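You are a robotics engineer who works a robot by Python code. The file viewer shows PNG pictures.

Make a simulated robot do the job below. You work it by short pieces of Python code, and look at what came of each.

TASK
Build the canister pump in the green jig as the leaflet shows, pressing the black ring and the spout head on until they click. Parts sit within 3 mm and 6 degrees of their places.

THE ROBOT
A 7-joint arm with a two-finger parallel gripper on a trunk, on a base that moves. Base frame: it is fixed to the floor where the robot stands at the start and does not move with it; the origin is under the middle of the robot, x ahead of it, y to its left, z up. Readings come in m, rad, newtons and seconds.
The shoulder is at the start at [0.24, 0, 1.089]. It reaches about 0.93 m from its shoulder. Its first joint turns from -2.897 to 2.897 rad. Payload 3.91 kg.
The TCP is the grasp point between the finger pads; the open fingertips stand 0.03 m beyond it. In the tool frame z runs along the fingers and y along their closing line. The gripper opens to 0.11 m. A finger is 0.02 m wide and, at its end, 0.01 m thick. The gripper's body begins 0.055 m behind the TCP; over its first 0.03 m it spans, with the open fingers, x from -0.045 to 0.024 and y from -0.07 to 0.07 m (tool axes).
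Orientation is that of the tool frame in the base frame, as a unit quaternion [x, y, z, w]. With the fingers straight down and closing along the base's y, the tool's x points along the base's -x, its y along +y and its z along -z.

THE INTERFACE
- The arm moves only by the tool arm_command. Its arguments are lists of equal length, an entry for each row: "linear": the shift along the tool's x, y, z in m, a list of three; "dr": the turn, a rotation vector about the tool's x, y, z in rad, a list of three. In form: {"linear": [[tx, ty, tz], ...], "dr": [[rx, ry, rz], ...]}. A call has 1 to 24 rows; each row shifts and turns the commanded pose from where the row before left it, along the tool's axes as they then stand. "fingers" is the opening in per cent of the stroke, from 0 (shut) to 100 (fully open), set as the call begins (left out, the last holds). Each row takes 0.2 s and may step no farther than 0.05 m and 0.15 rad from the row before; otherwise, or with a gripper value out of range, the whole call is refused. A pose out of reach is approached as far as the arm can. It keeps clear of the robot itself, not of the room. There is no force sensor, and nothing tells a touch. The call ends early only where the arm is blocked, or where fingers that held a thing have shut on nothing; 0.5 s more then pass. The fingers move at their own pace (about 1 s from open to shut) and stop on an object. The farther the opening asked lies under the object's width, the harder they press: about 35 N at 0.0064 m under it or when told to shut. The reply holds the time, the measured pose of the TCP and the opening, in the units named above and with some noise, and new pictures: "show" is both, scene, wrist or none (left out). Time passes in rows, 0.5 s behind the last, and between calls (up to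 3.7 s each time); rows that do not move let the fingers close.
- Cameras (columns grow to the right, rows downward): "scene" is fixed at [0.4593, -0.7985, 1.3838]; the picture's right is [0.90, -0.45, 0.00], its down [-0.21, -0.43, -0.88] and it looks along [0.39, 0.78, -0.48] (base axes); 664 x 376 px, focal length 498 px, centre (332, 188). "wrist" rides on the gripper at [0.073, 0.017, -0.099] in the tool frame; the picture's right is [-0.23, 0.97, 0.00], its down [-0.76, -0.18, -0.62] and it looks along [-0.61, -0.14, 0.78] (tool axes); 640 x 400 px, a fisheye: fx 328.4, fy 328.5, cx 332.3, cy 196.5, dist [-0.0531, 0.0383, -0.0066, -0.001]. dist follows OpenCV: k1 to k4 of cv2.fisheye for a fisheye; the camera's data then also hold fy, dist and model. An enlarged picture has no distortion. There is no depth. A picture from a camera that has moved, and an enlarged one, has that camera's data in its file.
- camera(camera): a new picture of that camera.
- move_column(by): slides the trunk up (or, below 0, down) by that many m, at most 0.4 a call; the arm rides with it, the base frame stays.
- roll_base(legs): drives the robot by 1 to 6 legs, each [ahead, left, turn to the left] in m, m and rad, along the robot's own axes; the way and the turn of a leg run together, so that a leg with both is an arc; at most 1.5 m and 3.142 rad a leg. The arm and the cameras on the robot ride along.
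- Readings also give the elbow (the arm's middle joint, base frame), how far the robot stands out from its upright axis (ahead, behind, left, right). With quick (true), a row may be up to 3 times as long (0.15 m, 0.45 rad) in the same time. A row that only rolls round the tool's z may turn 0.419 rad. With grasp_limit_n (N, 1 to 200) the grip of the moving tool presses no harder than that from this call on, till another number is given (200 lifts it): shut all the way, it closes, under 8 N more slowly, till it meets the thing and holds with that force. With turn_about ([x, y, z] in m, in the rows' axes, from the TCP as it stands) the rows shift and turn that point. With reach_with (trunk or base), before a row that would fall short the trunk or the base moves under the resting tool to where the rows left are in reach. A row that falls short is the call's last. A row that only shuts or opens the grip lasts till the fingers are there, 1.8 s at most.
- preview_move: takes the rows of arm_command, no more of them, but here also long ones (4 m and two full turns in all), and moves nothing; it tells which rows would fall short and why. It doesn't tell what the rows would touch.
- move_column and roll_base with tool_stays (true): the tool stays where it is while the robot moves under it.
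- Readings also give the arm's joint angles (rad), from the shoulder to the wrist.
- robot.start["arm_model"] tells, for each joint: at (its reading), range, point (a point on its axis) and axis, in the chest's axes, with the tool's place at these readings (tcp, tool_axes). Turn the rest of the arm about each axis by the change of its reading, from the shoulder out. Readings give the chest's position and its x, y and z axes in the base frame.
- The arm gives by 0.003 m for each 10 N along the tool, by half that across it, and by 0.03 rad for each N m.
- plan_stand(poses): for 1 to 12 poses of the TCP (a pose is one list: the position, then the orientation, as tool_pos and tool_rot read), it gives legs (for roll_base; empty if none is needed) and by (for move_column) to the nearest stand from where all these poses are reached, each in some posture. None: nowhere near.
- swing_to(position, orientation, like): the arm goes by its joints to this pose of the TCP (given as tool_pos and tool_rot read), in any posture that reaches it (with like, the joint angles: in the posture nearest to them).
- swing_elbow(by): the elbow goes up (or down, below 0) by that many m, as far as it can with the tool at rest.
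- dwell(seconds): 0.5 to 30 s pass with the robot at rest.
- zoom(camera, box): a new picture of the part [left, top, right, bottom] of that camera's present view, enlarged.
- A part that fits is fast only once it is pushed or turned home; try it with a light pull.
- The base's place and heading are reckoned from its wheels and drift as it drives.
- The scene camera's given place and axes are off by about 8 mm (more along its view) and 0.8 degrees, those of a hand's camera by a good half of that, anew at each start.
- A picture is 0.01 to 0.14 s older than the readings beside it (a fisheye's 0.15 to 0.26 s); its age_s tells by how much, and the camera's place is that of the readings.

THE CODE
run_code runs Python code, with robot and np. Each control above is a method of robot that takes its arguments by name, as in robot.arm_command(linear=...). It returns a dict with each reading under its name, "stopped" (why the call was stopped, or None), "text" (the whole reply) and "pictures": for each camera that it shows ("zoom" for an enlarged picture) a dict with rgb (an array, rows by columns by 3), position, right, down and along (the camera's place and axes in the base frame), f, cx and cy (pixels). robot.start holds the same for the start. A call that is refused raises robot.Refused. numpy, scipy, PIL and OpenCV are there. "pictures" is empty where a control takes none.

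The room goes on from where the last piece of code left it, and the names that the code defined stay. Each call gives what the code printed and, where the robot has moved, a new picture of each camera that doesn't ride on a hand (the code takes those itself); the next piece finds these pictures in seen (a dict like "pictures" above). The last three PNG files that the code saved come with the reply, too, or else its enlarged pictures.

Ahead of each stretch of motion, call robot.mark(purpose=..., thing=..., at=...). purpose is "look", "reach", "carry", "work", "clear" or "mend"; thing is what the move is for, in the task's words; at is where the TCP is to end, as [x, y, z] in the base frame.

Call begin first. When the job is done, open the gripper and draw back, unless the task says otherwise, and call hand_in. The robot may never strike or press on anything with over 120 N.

Request:
begin()

```text
The code runs in /workdir/runs/start0.
time: 0.0
tool_pos: [0.5426, 0.0022, 1.1063]
tool_rot: [0.0, 1.0, -0.002, 0.0]
gripper_width: 0.1101
joint angles: [-1.183, 1.792, 0.972, 2.243, 1.002, 1.868, 1.925]
elbow: [0.3959, 0.3087, 1.1883]
trunk travel left (down, up): [-0.604, 0.078]
robot x, y, heading: [-0.0018, -0.0034, -0.002]
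stands out: [0.59, 0.34, 0.375, 0.34]
chest position: [0.1394, -0.0013, 1.0889]
chest axes: [[1.0, 0.0, 0.0], [0.0, 1.0, 0.0], [0.0, 0.0, 1.0]]
at 0 s; pictures: scene
```

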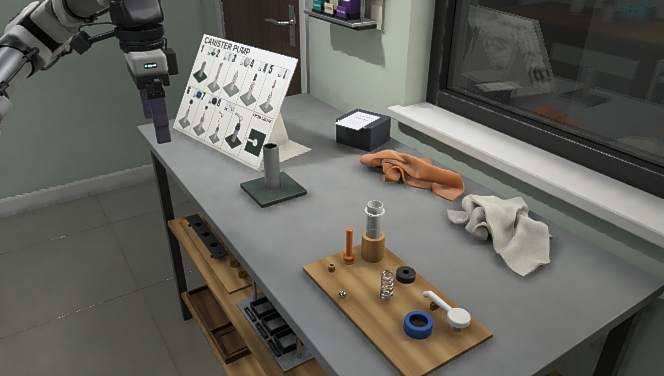

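```python
print(robot.start.keys())
print({k:v for k,v in robot.start.items() if k!='pictures'})
r=robot.zoom(camera='scene',box=[170,25,310,175])
print(r['text'])
print({k:(v if k!='rgb' else v.shape) for k,v in r['pictures']['zoom'].items()})
r=robot.zoom(camera='scene',box=[295,190,505,376])
r=robot.zoom(camera='scene',box=[230,130,320,215])
```

```text
dict_keys(['stopped', 'text', 'time', 'tool_pos', 'tool_rot', 'gripper_width', 'joint angles', 'elbow', 'trunk travel left (down, up)', 'robot x, y, heading', 'stands out', 'chest position', 'chest axes', 'pictures', 'arm_model'])
{'stopped': None, 'text': 'time: 0.0\ntool_pos: [0.5426, 0.0022, 1.1063]\ntool_rot: [0.0, 1.0, -0.002, 0.0]\ngripper_width: 0.1101\njoint angles: [-1.183, 1.792, 0.972, 2.243, 1.002, 1.868, 1.925]\nelbow: [0.3959, 0.3087, 1.1883]\ntrunk travel left (down, up): [-0.604, 0.078]\nrobot x, y, heading: [-0.0018, -0.0034, -0.002]\nstands out: [0.59, 0.34, 0.375, 0.34]\nchest position: [0.1394, -0.0013, 1.0889]\nchest axes: [[1.0, 0.0, 0.0], [0.0, 1.0, 0.0], [0.0, 0.0, 1.0]]', 'time': 0.0, 'tool_pos': [0.5426, 0.0022, 1.1063], 'tool_rot': [0.0, 1.0, -0.002, 0.0], 'gripper_width': 0.1101, 'joint angles': [-1.183, 1.792, 0.972, 2.243, 1.002, 1.868, 1.925], 'elbow': [0.3959, 0.3087, 1.1883], 'trunk travel left (down, up)': [-0.604, 0.078], 'robot x, y, heading': [-0.0018, -0.0034, -0.002], 'stands out': [0.59, 0.34, 0.375, 0.34], 'chest position': [0.1394, -0.0013, 1.0889], 'chest axes': [[1.0, 0.0, 0.0], [0.0, 1.0, 0.0], [0.0, 0.0, 1.0]], 'arm_model': {'at': [-1.18368, 1.79263, 0.97197, 2.24292, 1.00234, 1.86785, 1.92527], 'range': [[-2.86234, 2.86234], [-1.15192, 2.16421], [-2.56563, 2.56563], [0.03491, 2.56563], [-2.86234, 2.86234], [-2.00713, 2.00713], [-3.00197, 3.00197]], 'point': [[0.1, 0.0, 0.1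], [0.1, 0.0, 0.0], [0.1398, 0.0976, 0.0238], [0.2579, 0.3101, 0.0986], [0.3222, 0.2224, 0.1506], [0.4036, 0.003, 0.2223], [0.4036, 0.003, 0.1523]], 'axis': [[0.0, 0.0, -1.0], [0.926, -0.3776, 0.0], [0.3683, 0.9033, 0.22], [0.5906, -0.0445, -0.8058], [0.3326, -0.8963, 0.2933], [0.9376, 0.3478, -0.0001], [0.0001, -0.0006, -1.0]], 'slides': [False, False, False, False, False, False, False], 'tcp': [0.4036, 0.0029, 0.0173], 'tool_axes': [[-1.0, -0.0008, -0.0001], [-0.0008, 1.0, -0.0006], [0.0001, -0.0006, -1.0]]}}
2.51 times; it has an f, cx and cy of its own
{'position': array([ 0.4593, -0.7985,  1.3838]), 'right': array([ 0.8953, -0.4455,  0.    ]), 'down': array([-0.2144, -0.4309, -0.8766]), 'along': array([ 0.3905,  0.7848, -0.4813]), 'f': 1247.6, 'cx': 562.6, 'cy': 408.6, 'age_s': 0.072, 'rgb': (376, 664, 3)}
at 0 s; pictures: 002_zoom.png, 003_zoom.png, 004_zoom.png
```

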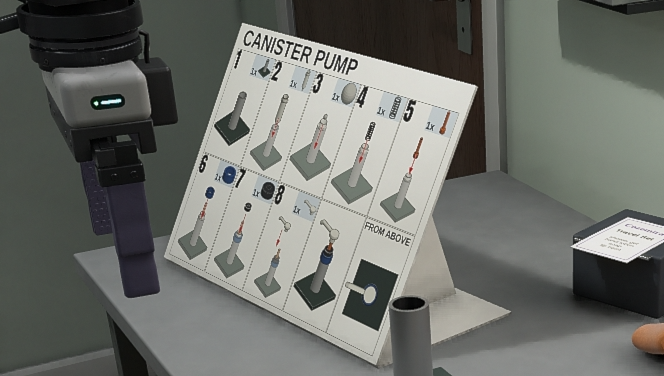

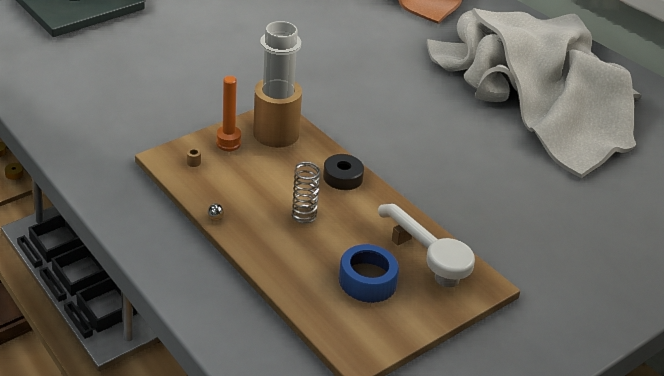

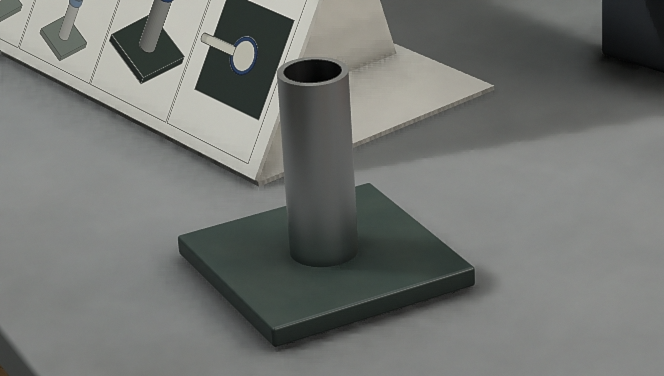

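```python
from PIL import Image
import cv2
def Z(box,cam='scene'):
    return robot.zoom(camera=cam,box=box)['pictures']['zoom']
def save(img,name,s=1):
    im=Image.fromarray(np.asarray(img).astype(np.uint8))
    if s!=1: im=im.resize((int(im.width*s),int(im.height*s)),Image.LANCZOS)
    im.save(name)
a=Z([185,35,265,105]);b=Z([225,50,305,120]);c=Z([170,85,280,172])
save(a['rgb'],'a.png',2);save(b['rgb'],'b.png',2);save(c['rgb'],'c.png',2)
```

```text
at 0 s; pictures: a.png, b.png, c.png
```

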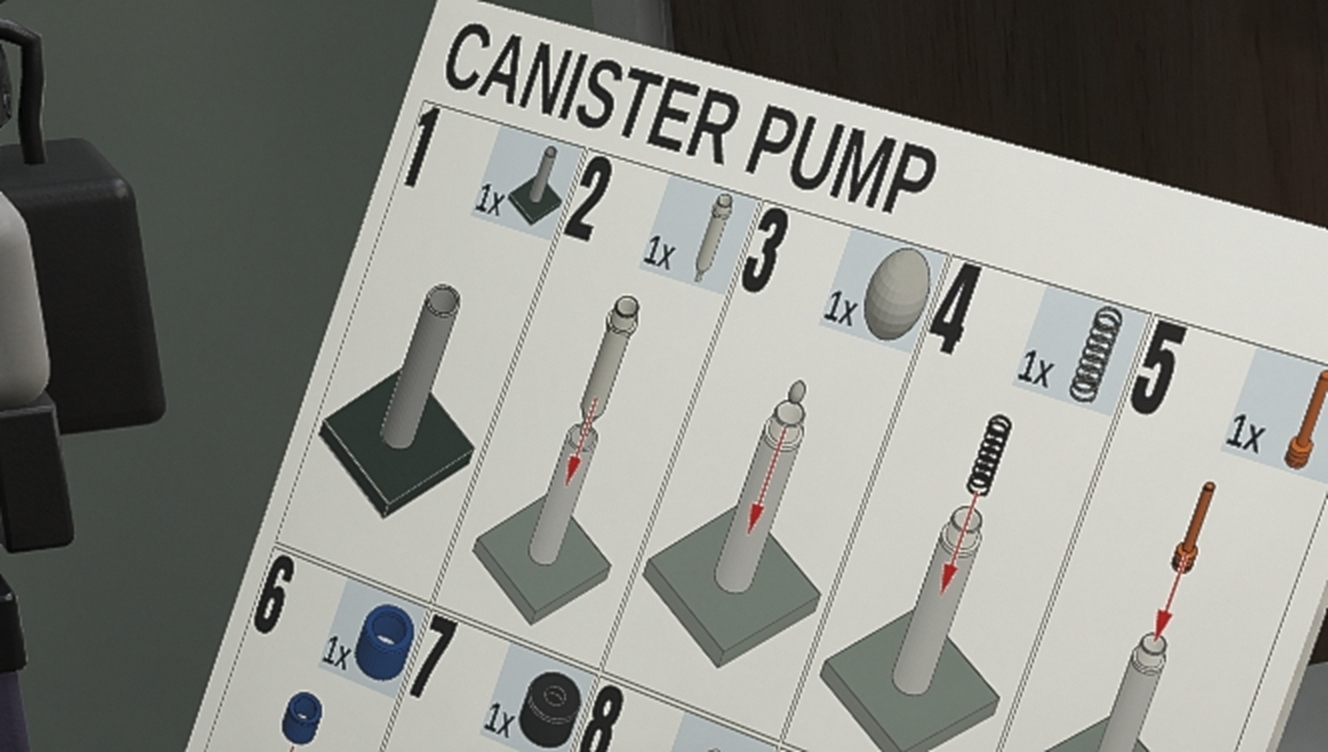

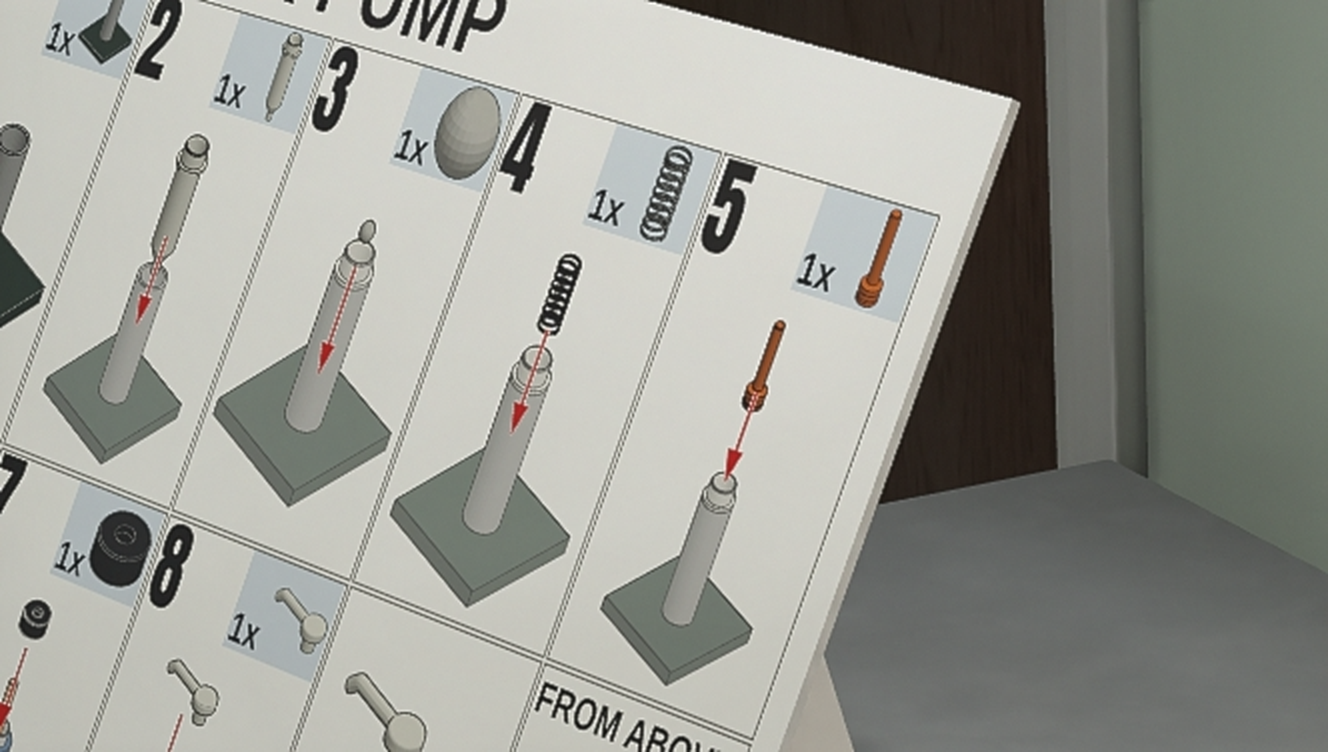

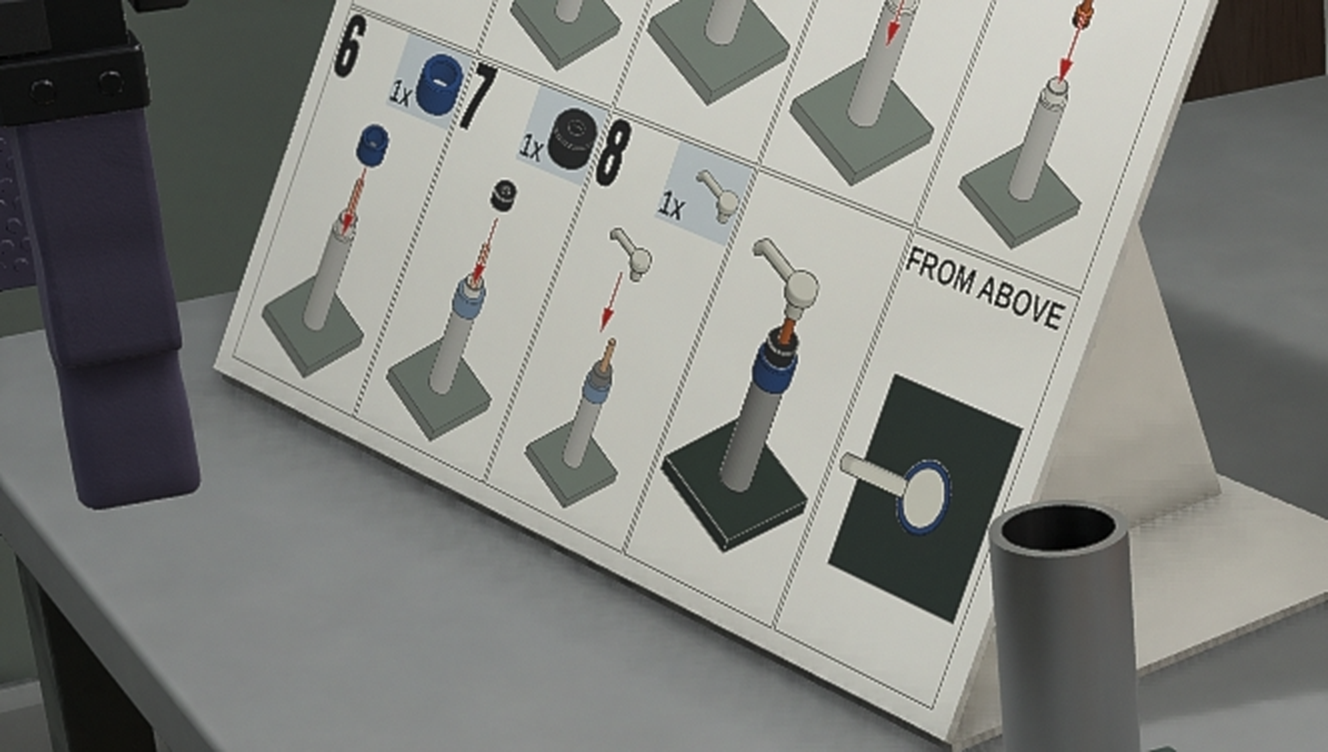

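```python
w=robot.camera(camera='wrist'); print(w['text']); W0=w['pictures']['wrist']
print({k:(v if k!='rgb' else v.shape) for k,v in W0.items()})
save(W0['rgb'],'a.png',2)
b=Z([315,195,425,275]);c=Z([370,260,480,345])
save(b['rgb'],'b.png',2);save(c['rgb'],'c.png',2)
```

```text
taken
{'position': array([0.4709, 0.0183, 1.2051]), 'right': array([ 0.2262,  0.9741, -0.0028]), 'down': array([ 0.7616, -0.175 ,  0.6241]), 'along': array([ 0.6074, -0.1432, -0.7814]), 'f': 328.4, 'cx': 332.3, 'cy': 196.5, 'fy': 328.5, 'dist': array([-0.0531,  0.0383, -0.0066, -0.001 ]), 'model': 'fisheye', 'age_s': 0.234, 'rgb': (400, 640, 3)}
at 0 s; pictures: a.png, b.png, c.png
```

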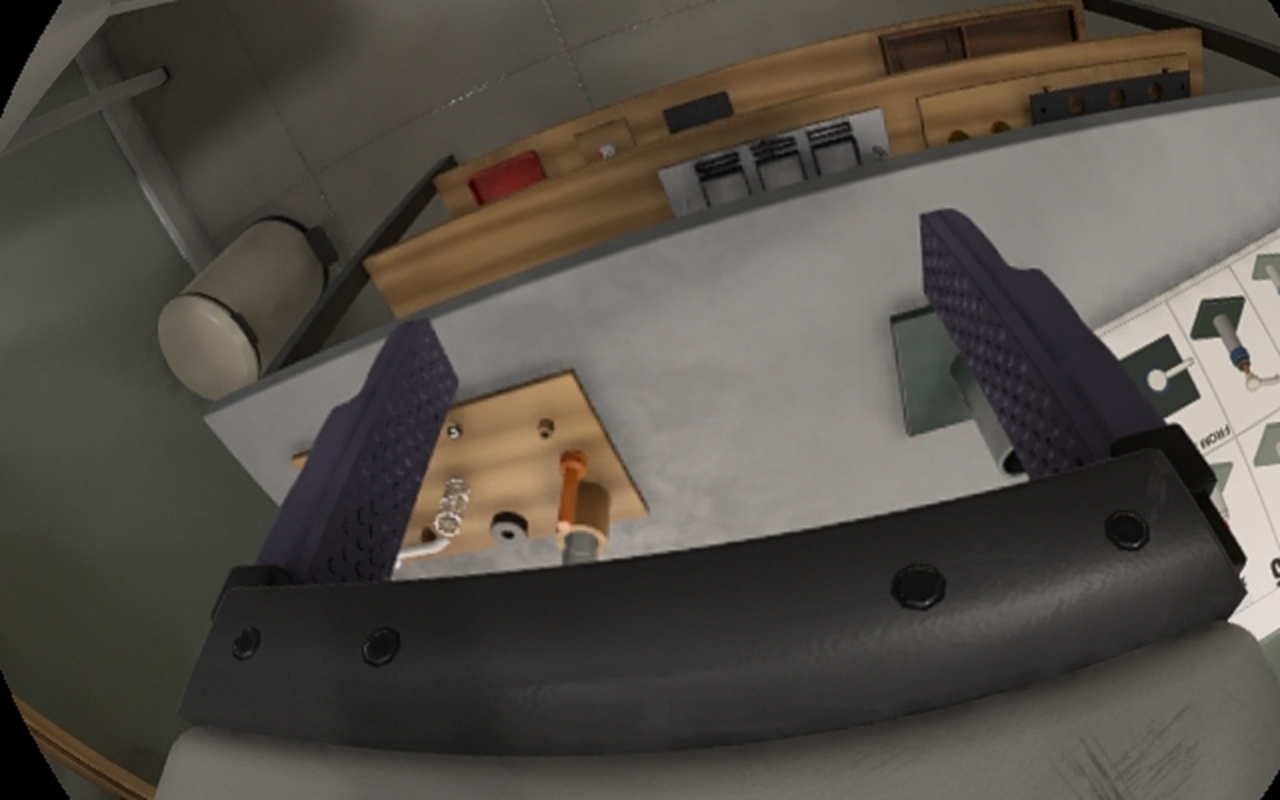

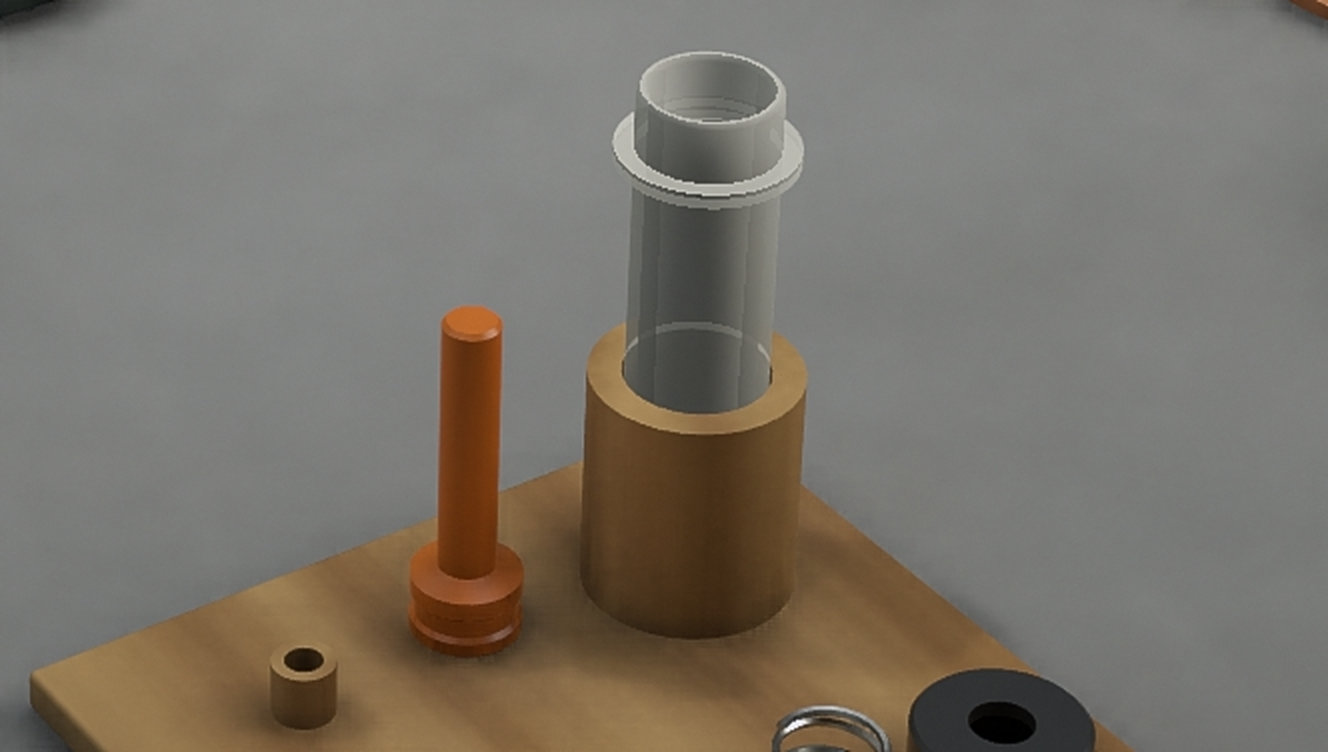

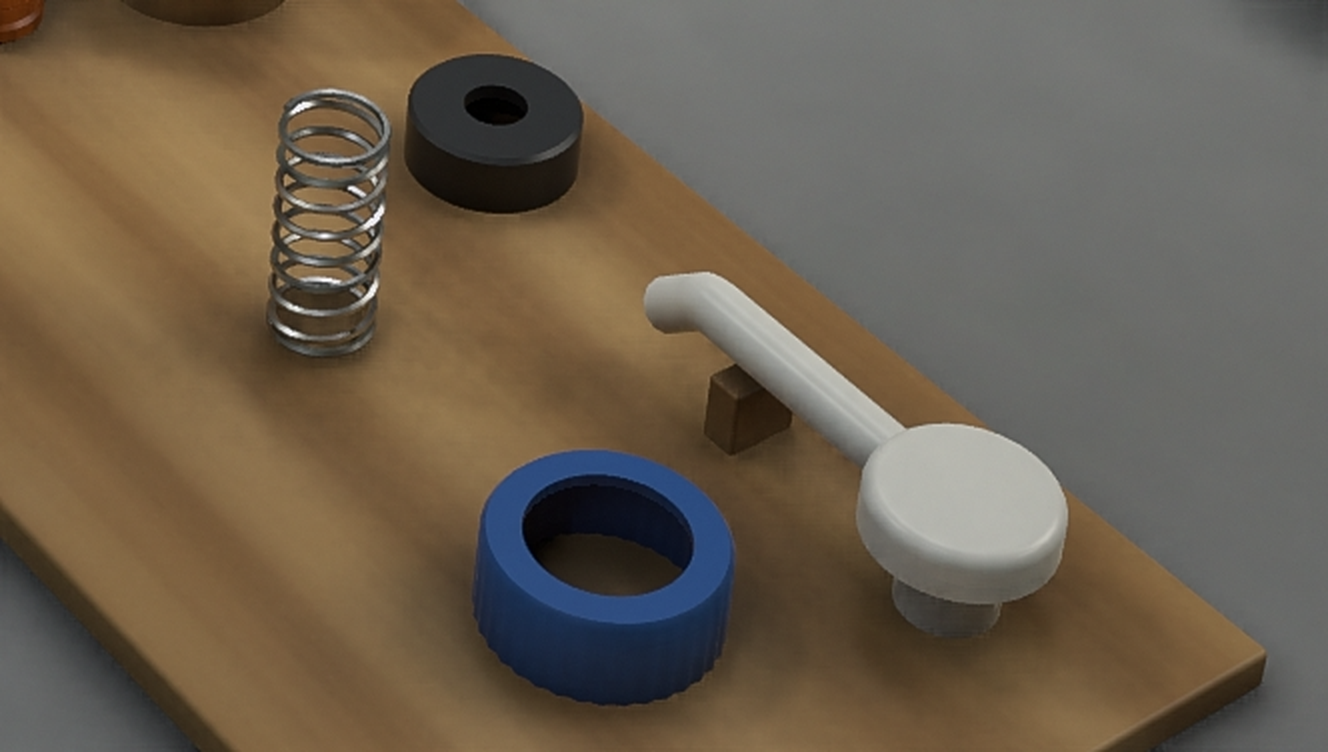

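```python
a=Z([305,255,385,310]);b=Z([215,105,285,165]);c=Z([225,135,335,215])
save(a['rgb'],'a.png',2);save(b['rgb'],'b.png',2);save(c['rgb'],'c.png',2)
```

```text
at 0 s; pictures: a.png, b.png, c.png
```

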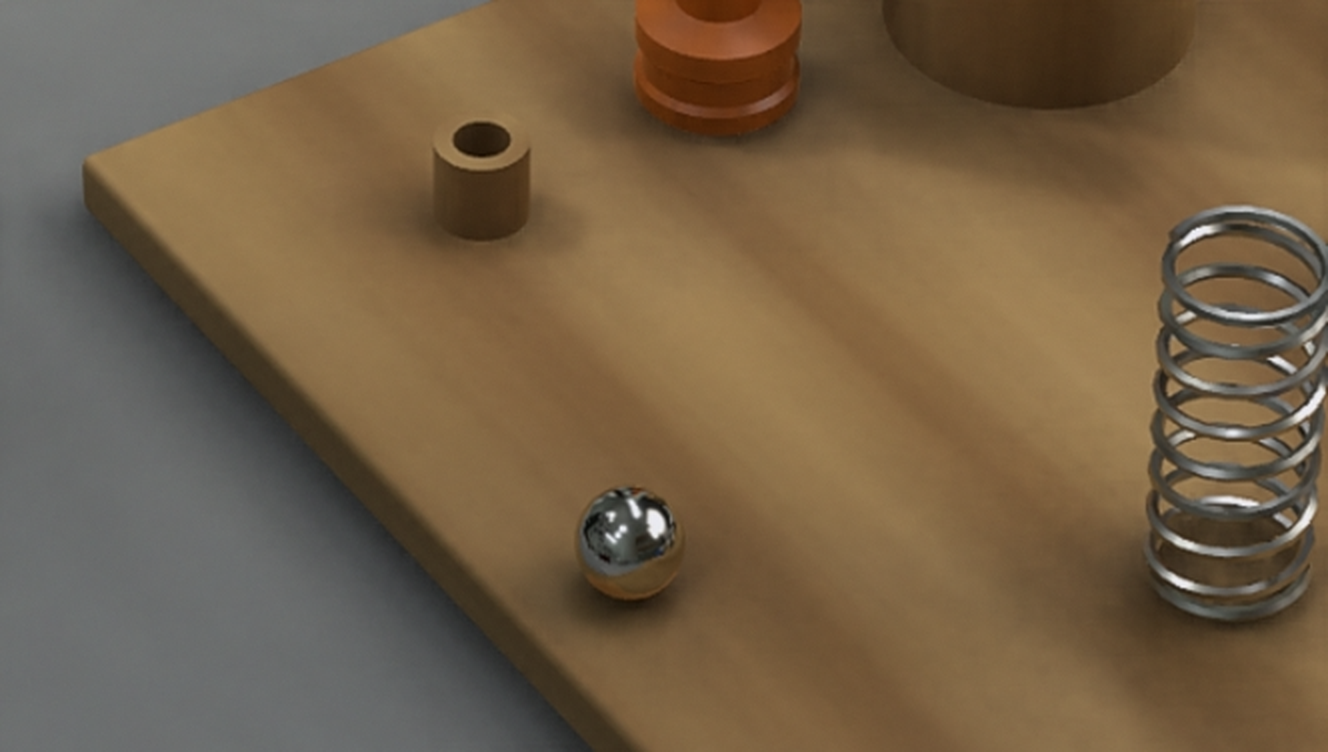

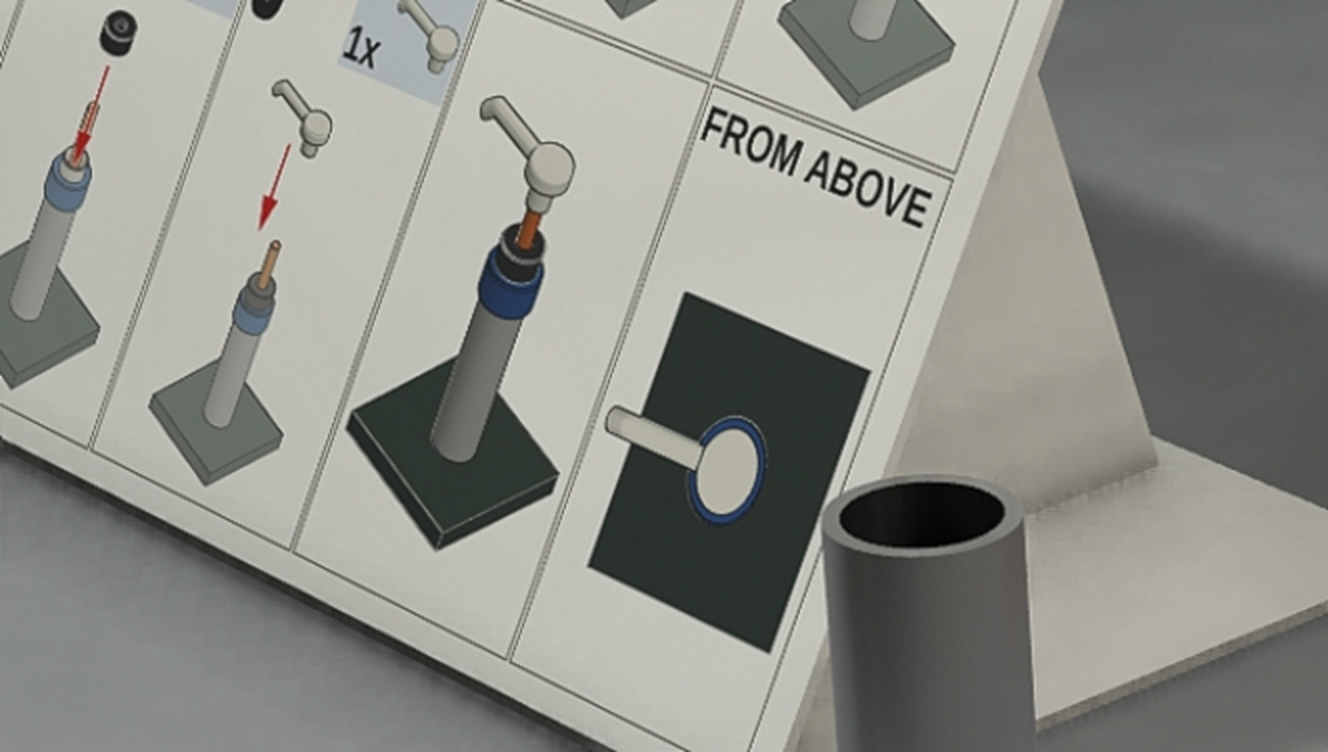

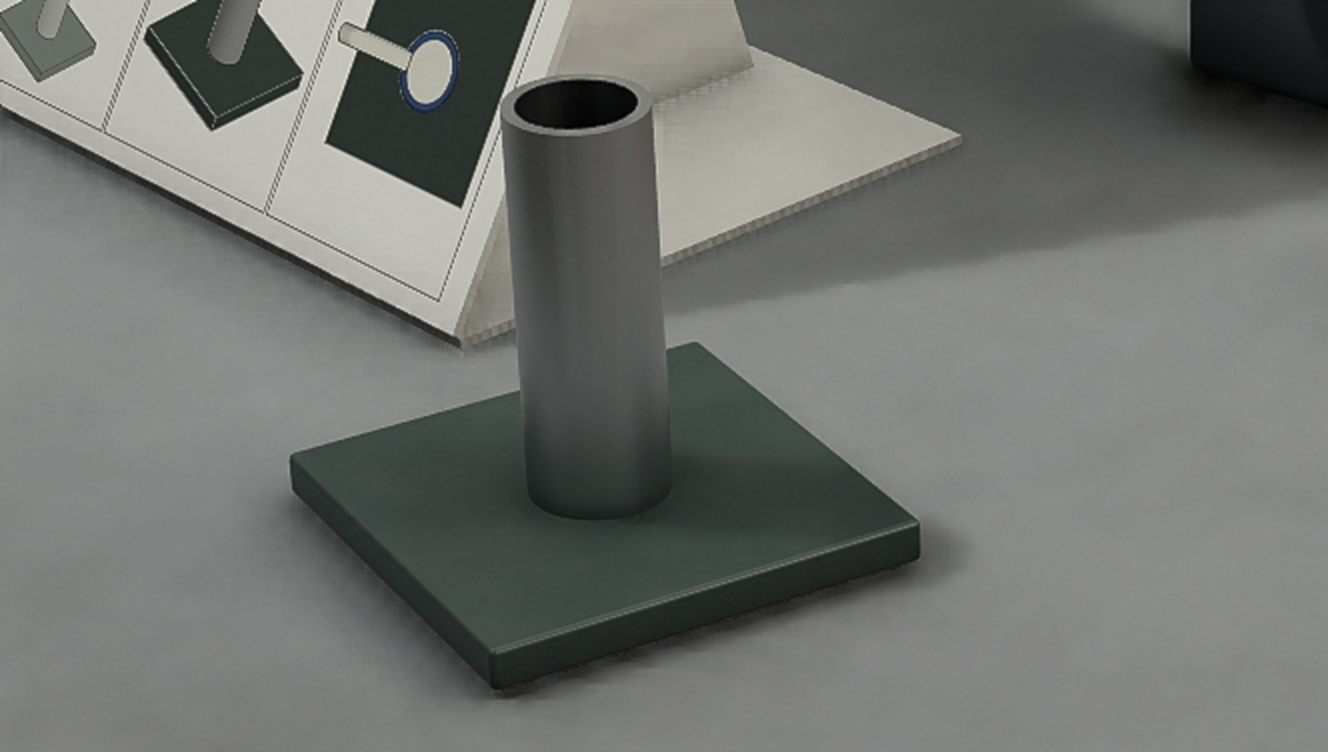

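```python
def info(p): print({k:(v if k!='rgb' else v.shape) for k,v in p.items()})
wa=Z([190,175,340,295],'wrist');wb=Z([430,135,560,245],'wrist');wc=Z([150,80,520,300],'wrist')
for p in (wa,wb,wc): info(p)
save(wa['rgb'],'a.png',2);save(wb['rgb'],'b.png',2);save(wc['rgb'],'c.png',2)
```

```text
{'position': array([0.4709, 0.0183, 1.2051]), 'right': array([ 0.2262,  0.9741, -0.0028]), 'down': array([ 0.7616, -0.175 ,  0.6241]), 'along': array([ 0.6074, -0.1432, -0.7814]), 'f': 1255.5, 'cx': 609.6, 'cy': 153.2, 'age_s': 0.234, 'rgb': (640, 640, 3)}
{'position': array([0.4709, 0.0183, 1.2051]), 'right': array([ 0.2262,  0.9741, -0.0028]), 'down': array([ 0.7616, -0.175 ,  0.6241]), 'along': array([ 0.6074, -0.1432, -0.7814]), 'f': 1146.0, 'cx': -353.4, 'cy': 348.8, 'age_s': 0.234, 'rgb': (640, 640, 3)}
{'position': array([0.4709, 0.0183, 1.2051]), 'right': array([ 0.2262,  0.9741, -0.0028]), 'down': array([ 0.7616, -0.175 ,  0.6241]), 'along': array([ 0.6074, -0.1432, -0.7814]), 'f': 470.3, 'cx': 313.8, 'cy': 332.2, 'age_s': 0.234, 'rgb': (640, 640, 3)}
at 0 s; pictures: a.png, b.png, c.png
```

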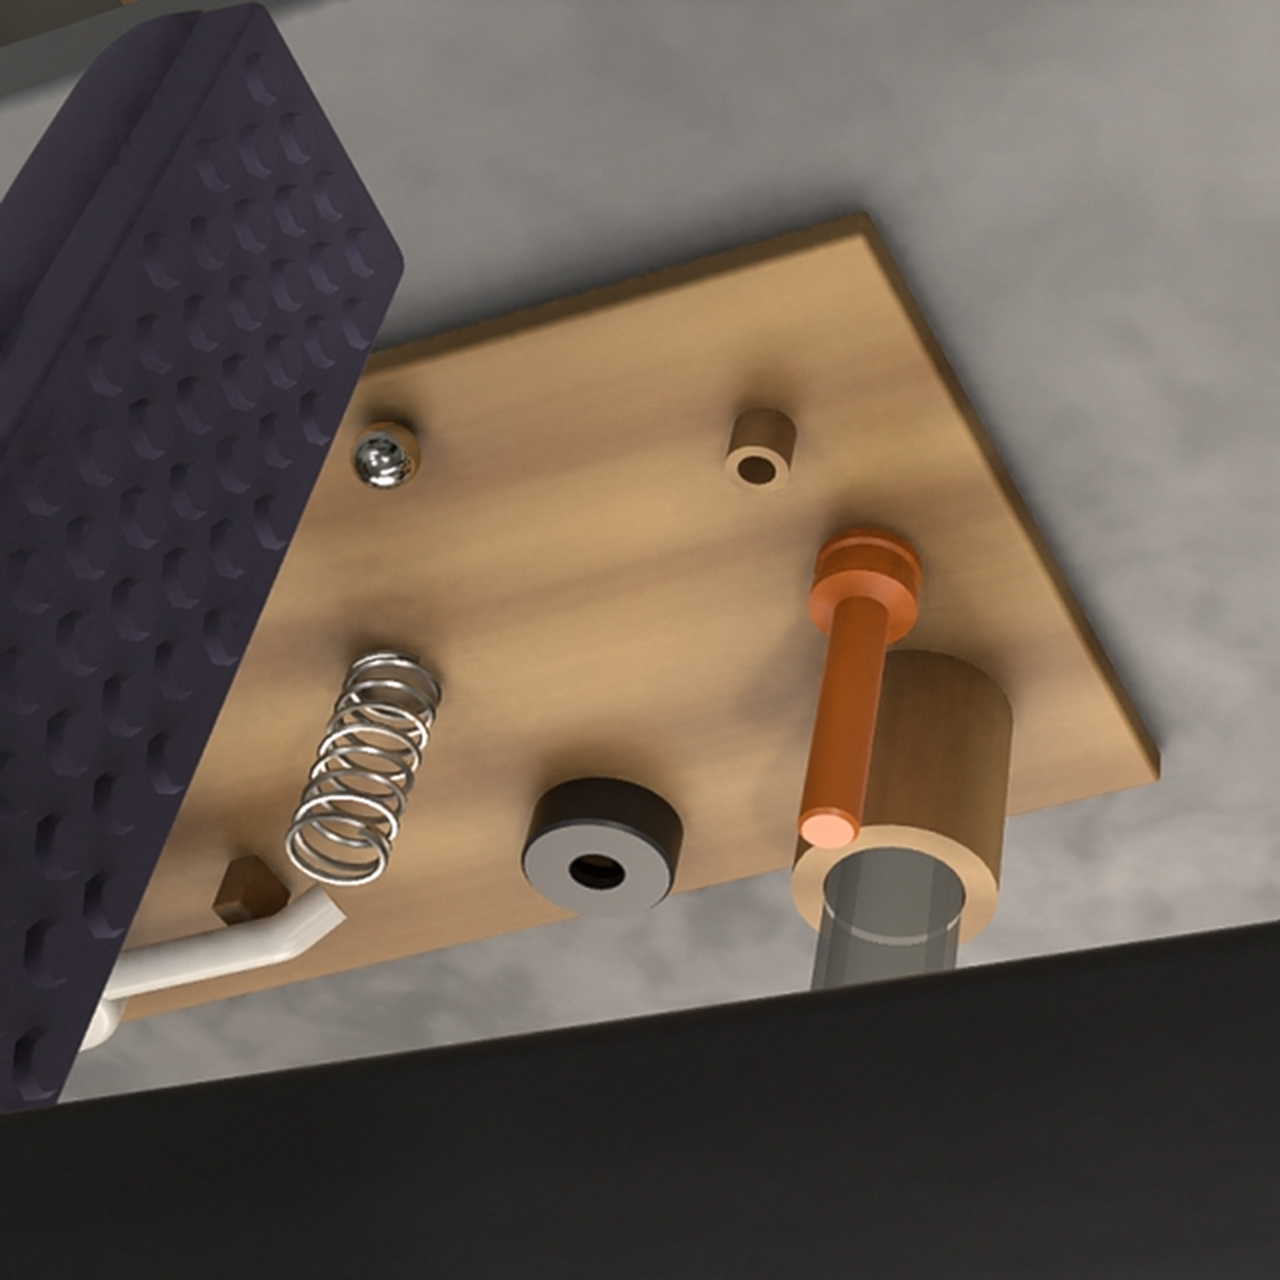

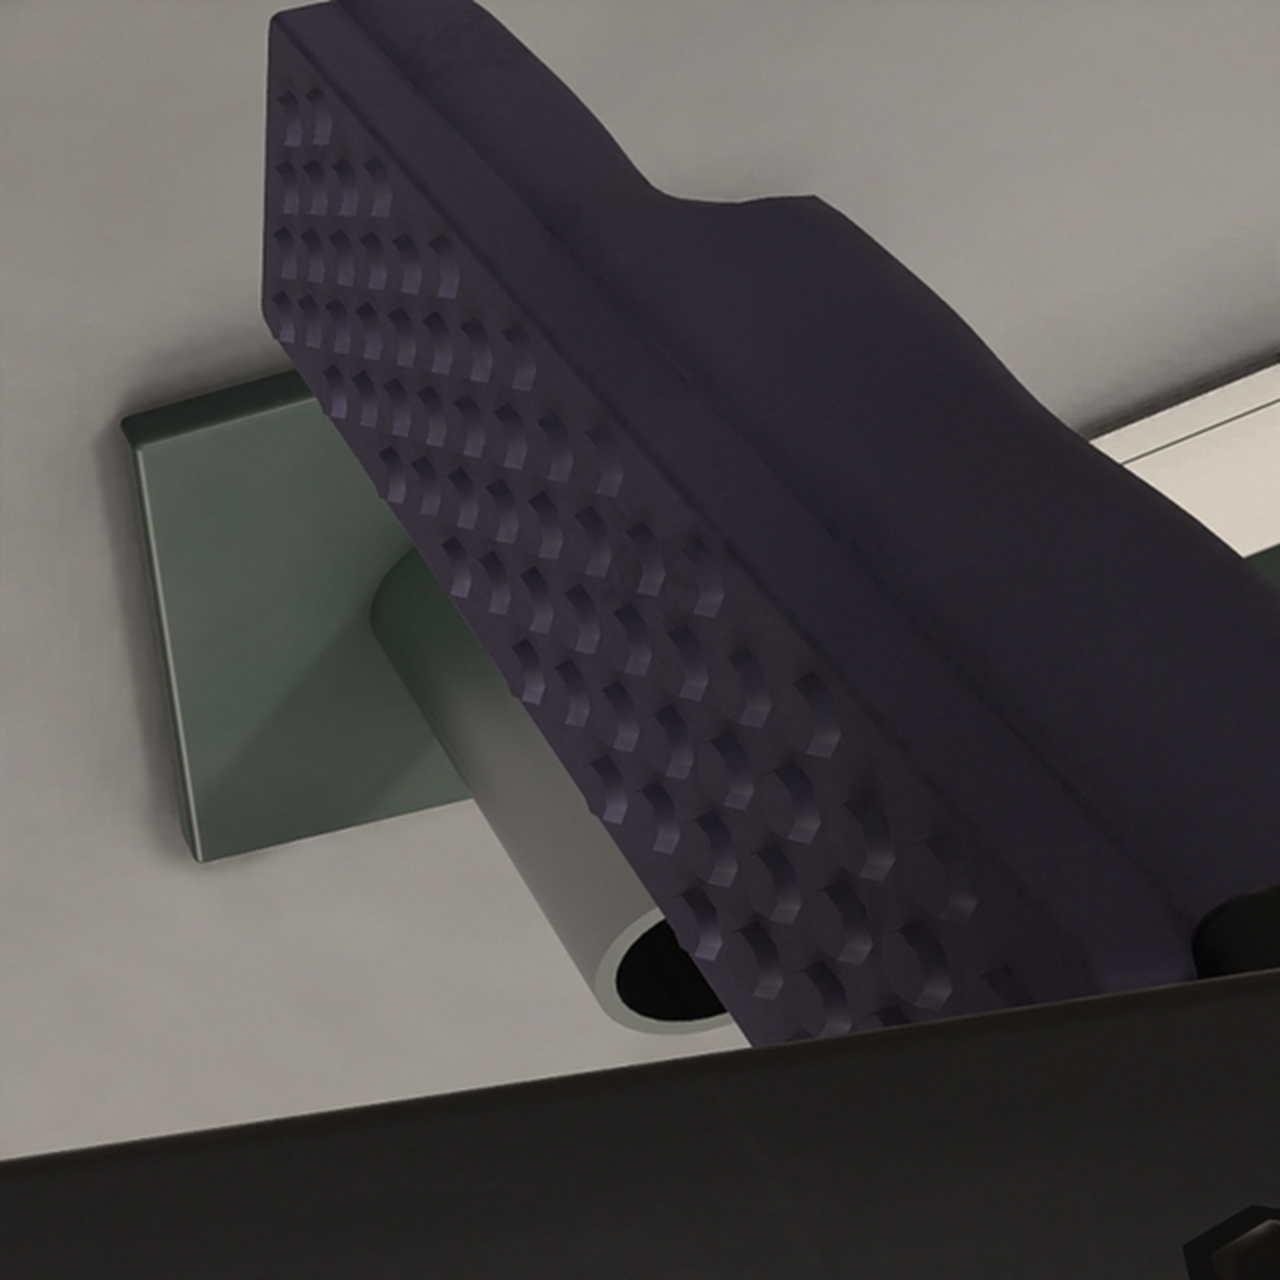

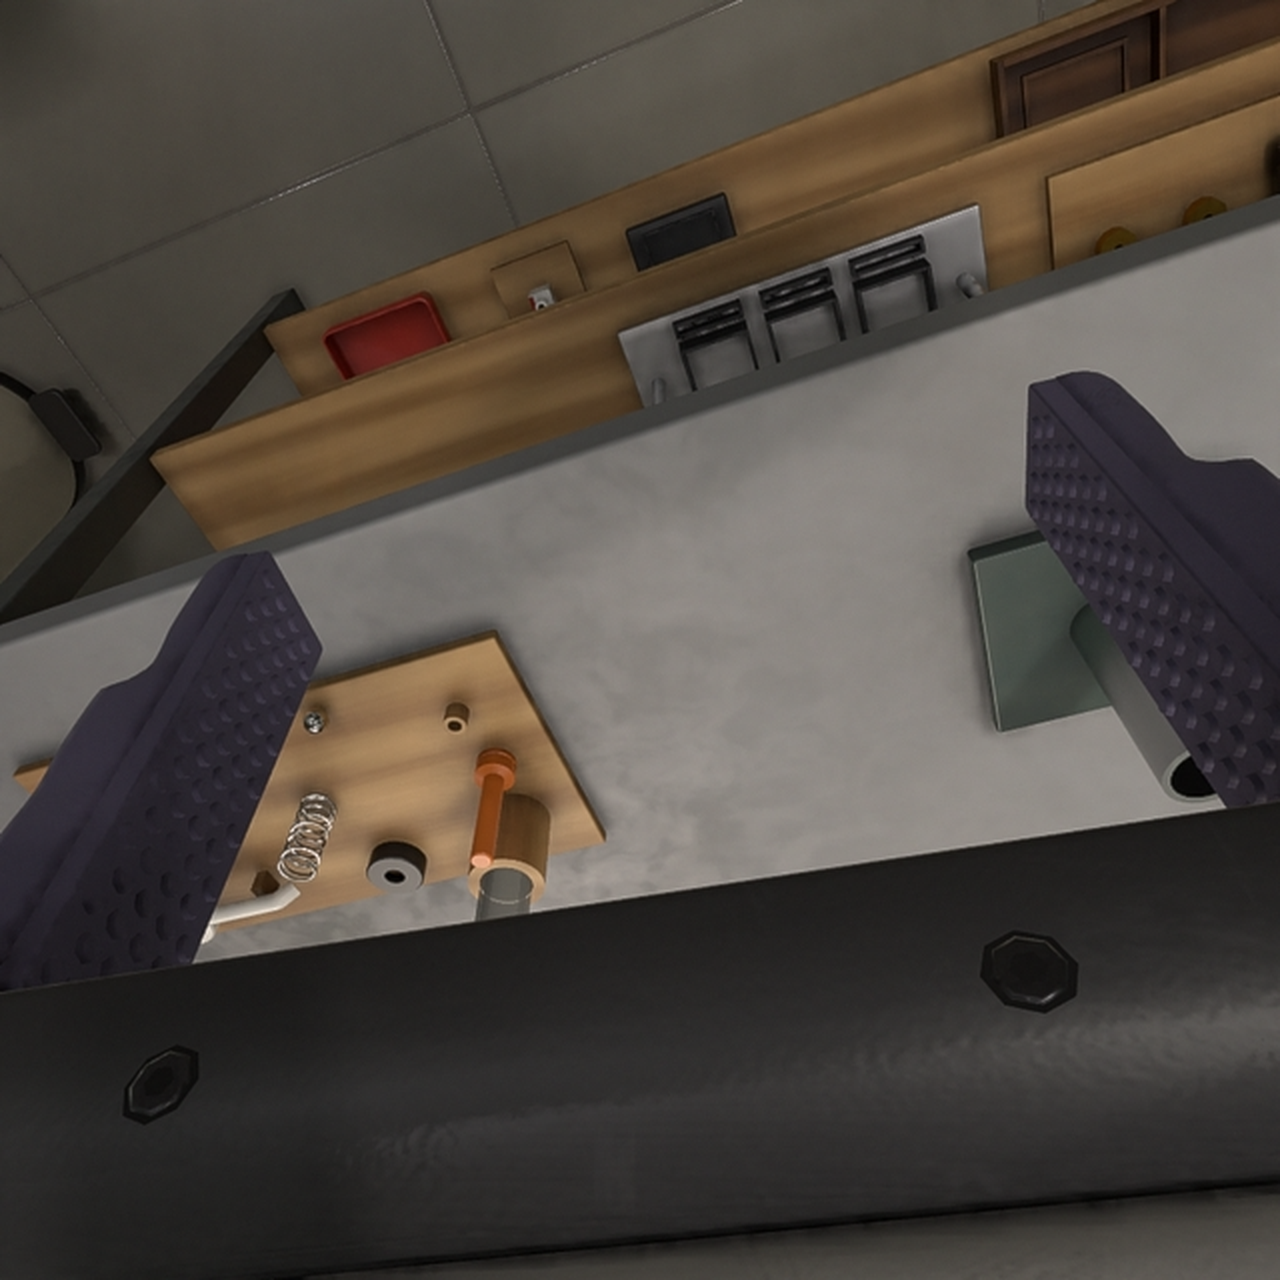

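```python
from scipy.spatial.transform import Rotation as Rot
from scipy.optimize import least_squares
np.set_printoptions(precision=4,suppress=True,linewidth=160)
def nrm(p,xy,s=2): return np.array([(xy[0]/s-p['cx'])/p['f'],(xy[1]/s-p['cy'])/p['f']])
def camR(p):
    M=np.array([p['right'],p['down'],p['along']]).T
    u,_,vt=np.linalg.svd(M); return u@vt
s1=Z([315,195,425,275]);s2=Z([305,255,385,310]);s3=Z([370,260,480,345]);s4=Z([225,135,335,215])
S={'pist':nrm(s1,(472,322)),'tube':nrm(s2,(482,139)),'hold':nrm(s1,(697,371)),'body':nrm(s1,(711,88)),'bA':nrm(s2,(85,160)),
'ball':nrm(s2,(630,542)),'spring':nrm(s3,(335,127)),'black':nrm(s3,(496,105)),'blue':nrm(s3,(607,535)),'head':nrm(s3,(963,490)),'bC':nrm(s3,(1266,651)),
'jig':nrm(s4,(577,104)),'jL':nrm(s4,(290,457)),'jN':nrm(s4,(495,655)),'jR':nrm(s4,(920,521)),'jF':nrm(s4,(696,342))}
Wv={'ball':nrm(wa,(385,455)),'tube':nrm(wa,(756,470)),'pist':nrm(wa,(828,829)),'black':nrm(wa,(597,871)),'spring':nrm(wa,(338,842)),'hold':nrm(wa,(895,893)),'bA':nrm(wa,(864,235)),'bB':nrm(wa,(1160,778)),'jN':nrm(wb,(139,448)),'jR':nrm(wb,(200,860))}
def tri(rays):
    A=np.zeros((3,3));b=np.zeros(3)
    for o,d in rays:
        d=d/np.linalg.norm(d);M=np.eye(3)-np.outer(d,d);A+=M;b+=M@o
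    x=np.linalg.solve(A,b)
    return x,[np.linalg.norm(np.cross(x-o,d/np.linalg.norm(d))) for o,d in rays]
Rs0=camR(s1);ps0=s1['position'].copy()
for k in S:
    if k in Wv:
        print(k,*tri([(ps0,Rs0@np.r_[S[k],1]),(wa['position'],camR(wa)@np.r_[Wv[k],1])]))
print(robot.start['tool_pos'],robot.start['tool_rot'])
R0=Rot.from_quat(robot.start['tool_rot']).as_matrix()
print(R0.T@(wa['position']-robot.start['tool_pos']), R0.T@camR(wa))
print(robot.camera(camera='wrist').keys())
a=Z([105,40,200,150]); save(a['rgb'],'a.png',2)
b=Z([130,85,185,148]); save(b['rgb'],'b.png',2)
```

```text
pist [ 0.8224 -0.142   0.8894] [np.float64(0.001856345492016124), np.float64(0.0018563454920161083)]
tube [ 0.7817 -0.1514  0.8288] [np.float64(0.0014877670057960063), np.float64(0.0014877670057962665)]
hold [ 0.8708 -0.1465  0.8665] [np.float64(0.002047796093047342), np.float64(0.0020477960930475)]
bA [ 0.7394 -0.1163  0.8154] [np.float64(0.0013773845780464652), np.float64(0.0013773845780463293)]
ball [ 0.7651 -0.226   0.8239] [np.float64(0.0014331968119579983), np.float64(0.001433196811957927)]
spring [ 0.8327 -0.2562  0.8644] [np.float64(0.0011192074334398462), np.float64(0.001119207433439504)]
black [ 0.8904 -0.2289  0.8308] [np.float64(0.001958342780057205), np.float64(0.0019583427800572003)]
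jN [0.7456 0.1249 0.8186] [np.float64(0.0012840144589266733), np.float64(0.0012840144589266016)]
jR [0.8612 0.1378 0.8198] [np.float64(0.0010824045940771706), np.float64(0.0010824045940770303)]
[0.5426, 0.0022, 1.1063] [0.0, 1.0, -0.002, 0.0]
[ 0.0717  0.0157 -0.0989] [[-0.2261 -0.7615 -0.6074]
 [ 0.9741 -0.1775 -0.1401]
 [-0.0011 -0.6233  0.782 ]]
dict_keys(['stopped', 'text', 'taken', 'pictures'])
at 0 s; pictures: a.png, b.png
```

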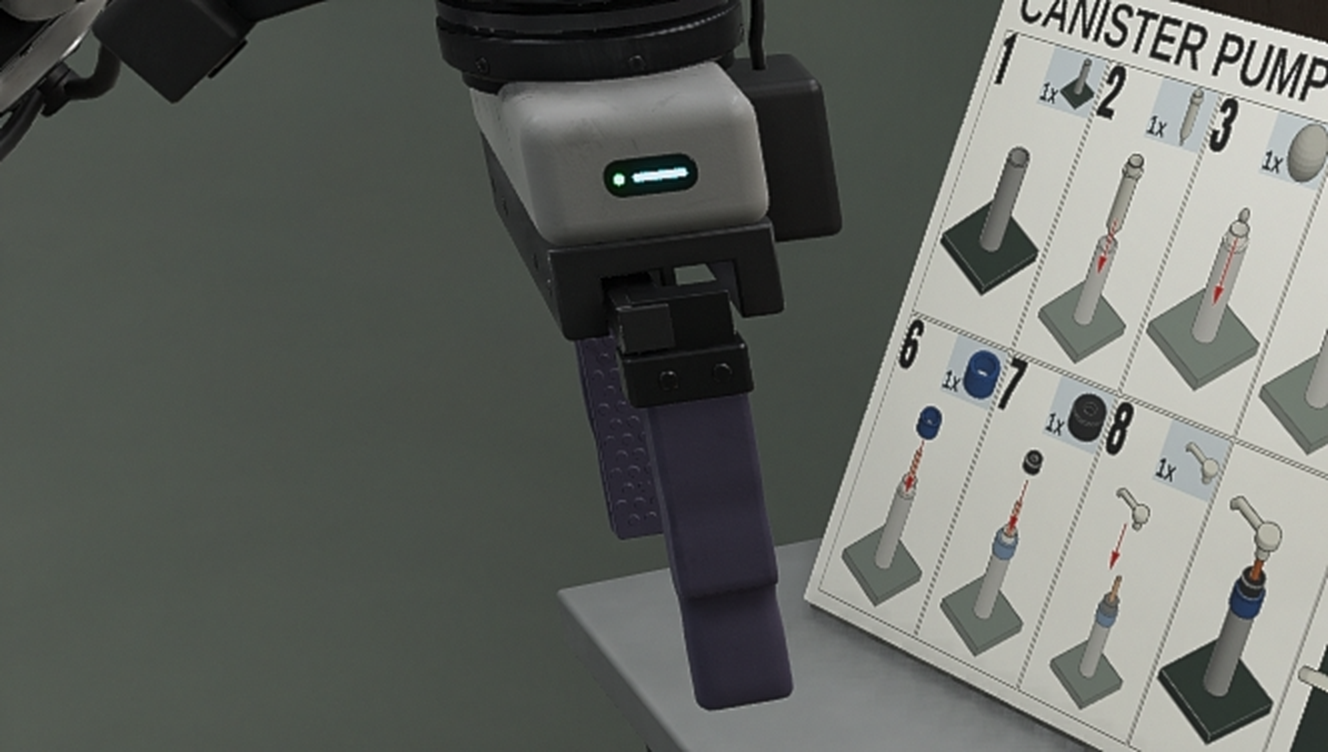

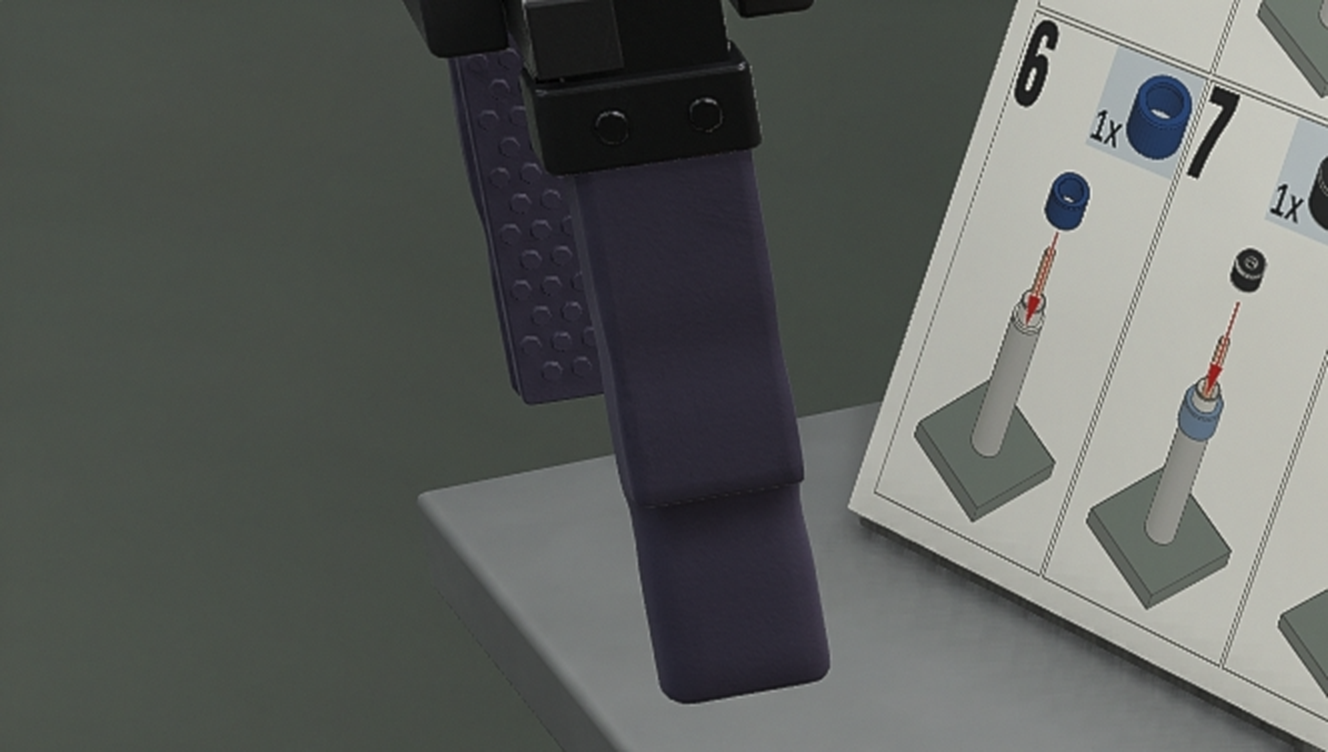

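```python
g0a,g0b=a,b
def onz(o,R,uv,z):
    d=R@np.r_[uv,1];return o+d*(z-o[2])/d[2]
for k,z in [('jL',.819),('jN',.819),('jR',.819),('jF',.819),('blue',.836),('head',.846),('bC',.817),('bA',.817)]:
    print(k,onz(ps0,Rs0,S[k],z))
for z in (.91,.92,.925,.93): print(z,onz(ps0,Rs0,S['jig'],z),onz(ps0,Rs0,S['body'],z))
RD=np.diag([-1.,1,-1])
def Ry(yaw): return Rot.from_euler('z',yaw).as_matrix()@RD
def q(yaw): return list(Rot.from_matrix(Ry(yaw)).as_quat())
P=[[.871,-.146,.945]+q(0),[.871,-.146,1.08]+q(0),[.797,.19,1.08]+q(0),[.765,-.226,.848]+q(0),[.89,-.229,.85]+q(0),[.83,-.36,.85]+q(0),[.885,-.385,.86]+q(np.pi/2),[.885,-.385,1.0]+q(np.pi/2),[.797,.19,1.0]+q(np.pi/2)]
print(robot.plan_stand(poses=P))
# table edge
for xy in [(320,545),(1000,290)]:
    print(onz(wc['position'],camR(wc),nrm(wc,xy),.806))
```

```text
jL [0.7304 0.24   0.819 ]
jN [0.744  0.1228 0.819 ]
jR [0.8605 0.1377 0.819 ]
jF [0.847  0.2544 0.819 ]
blue [ 0.8343 -0.3442  0.836 ]
head [ 0.8889 -0.3709  0.846 ]
bC [ 0.9337 -0.4031  0.817 ]
bA [ 0.7371 -0.1192  0.817 ]
0.91 [0.8063 0.2201 0.91  ] [ 0.8873 -0.1185  0.91  ]
0.92 [0.799  0.1986 0.92  ] [ 0.8783 -0.1328  0.92  ]
0.925 [0.7953 0.1879 0.925 ] [ 0.8738 -0.14    0.925 ]
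0.93 [0.7916 0.1771 0.93  ] [ 0.8692 -0.1472  0.93  ]
{'stopped': None, 'text': 'legs: [[0.15, -0.15, 0.0]]\nby: 0.0', 'legs': [[0.15, -0.15, 0.0]], 'by': 0.0, 'pictures': {}}
[ 0.6737 -0.1858  0.806 ]
[0.6234 0.1391 0.806 ]
at 0 s; pictures: scene
```

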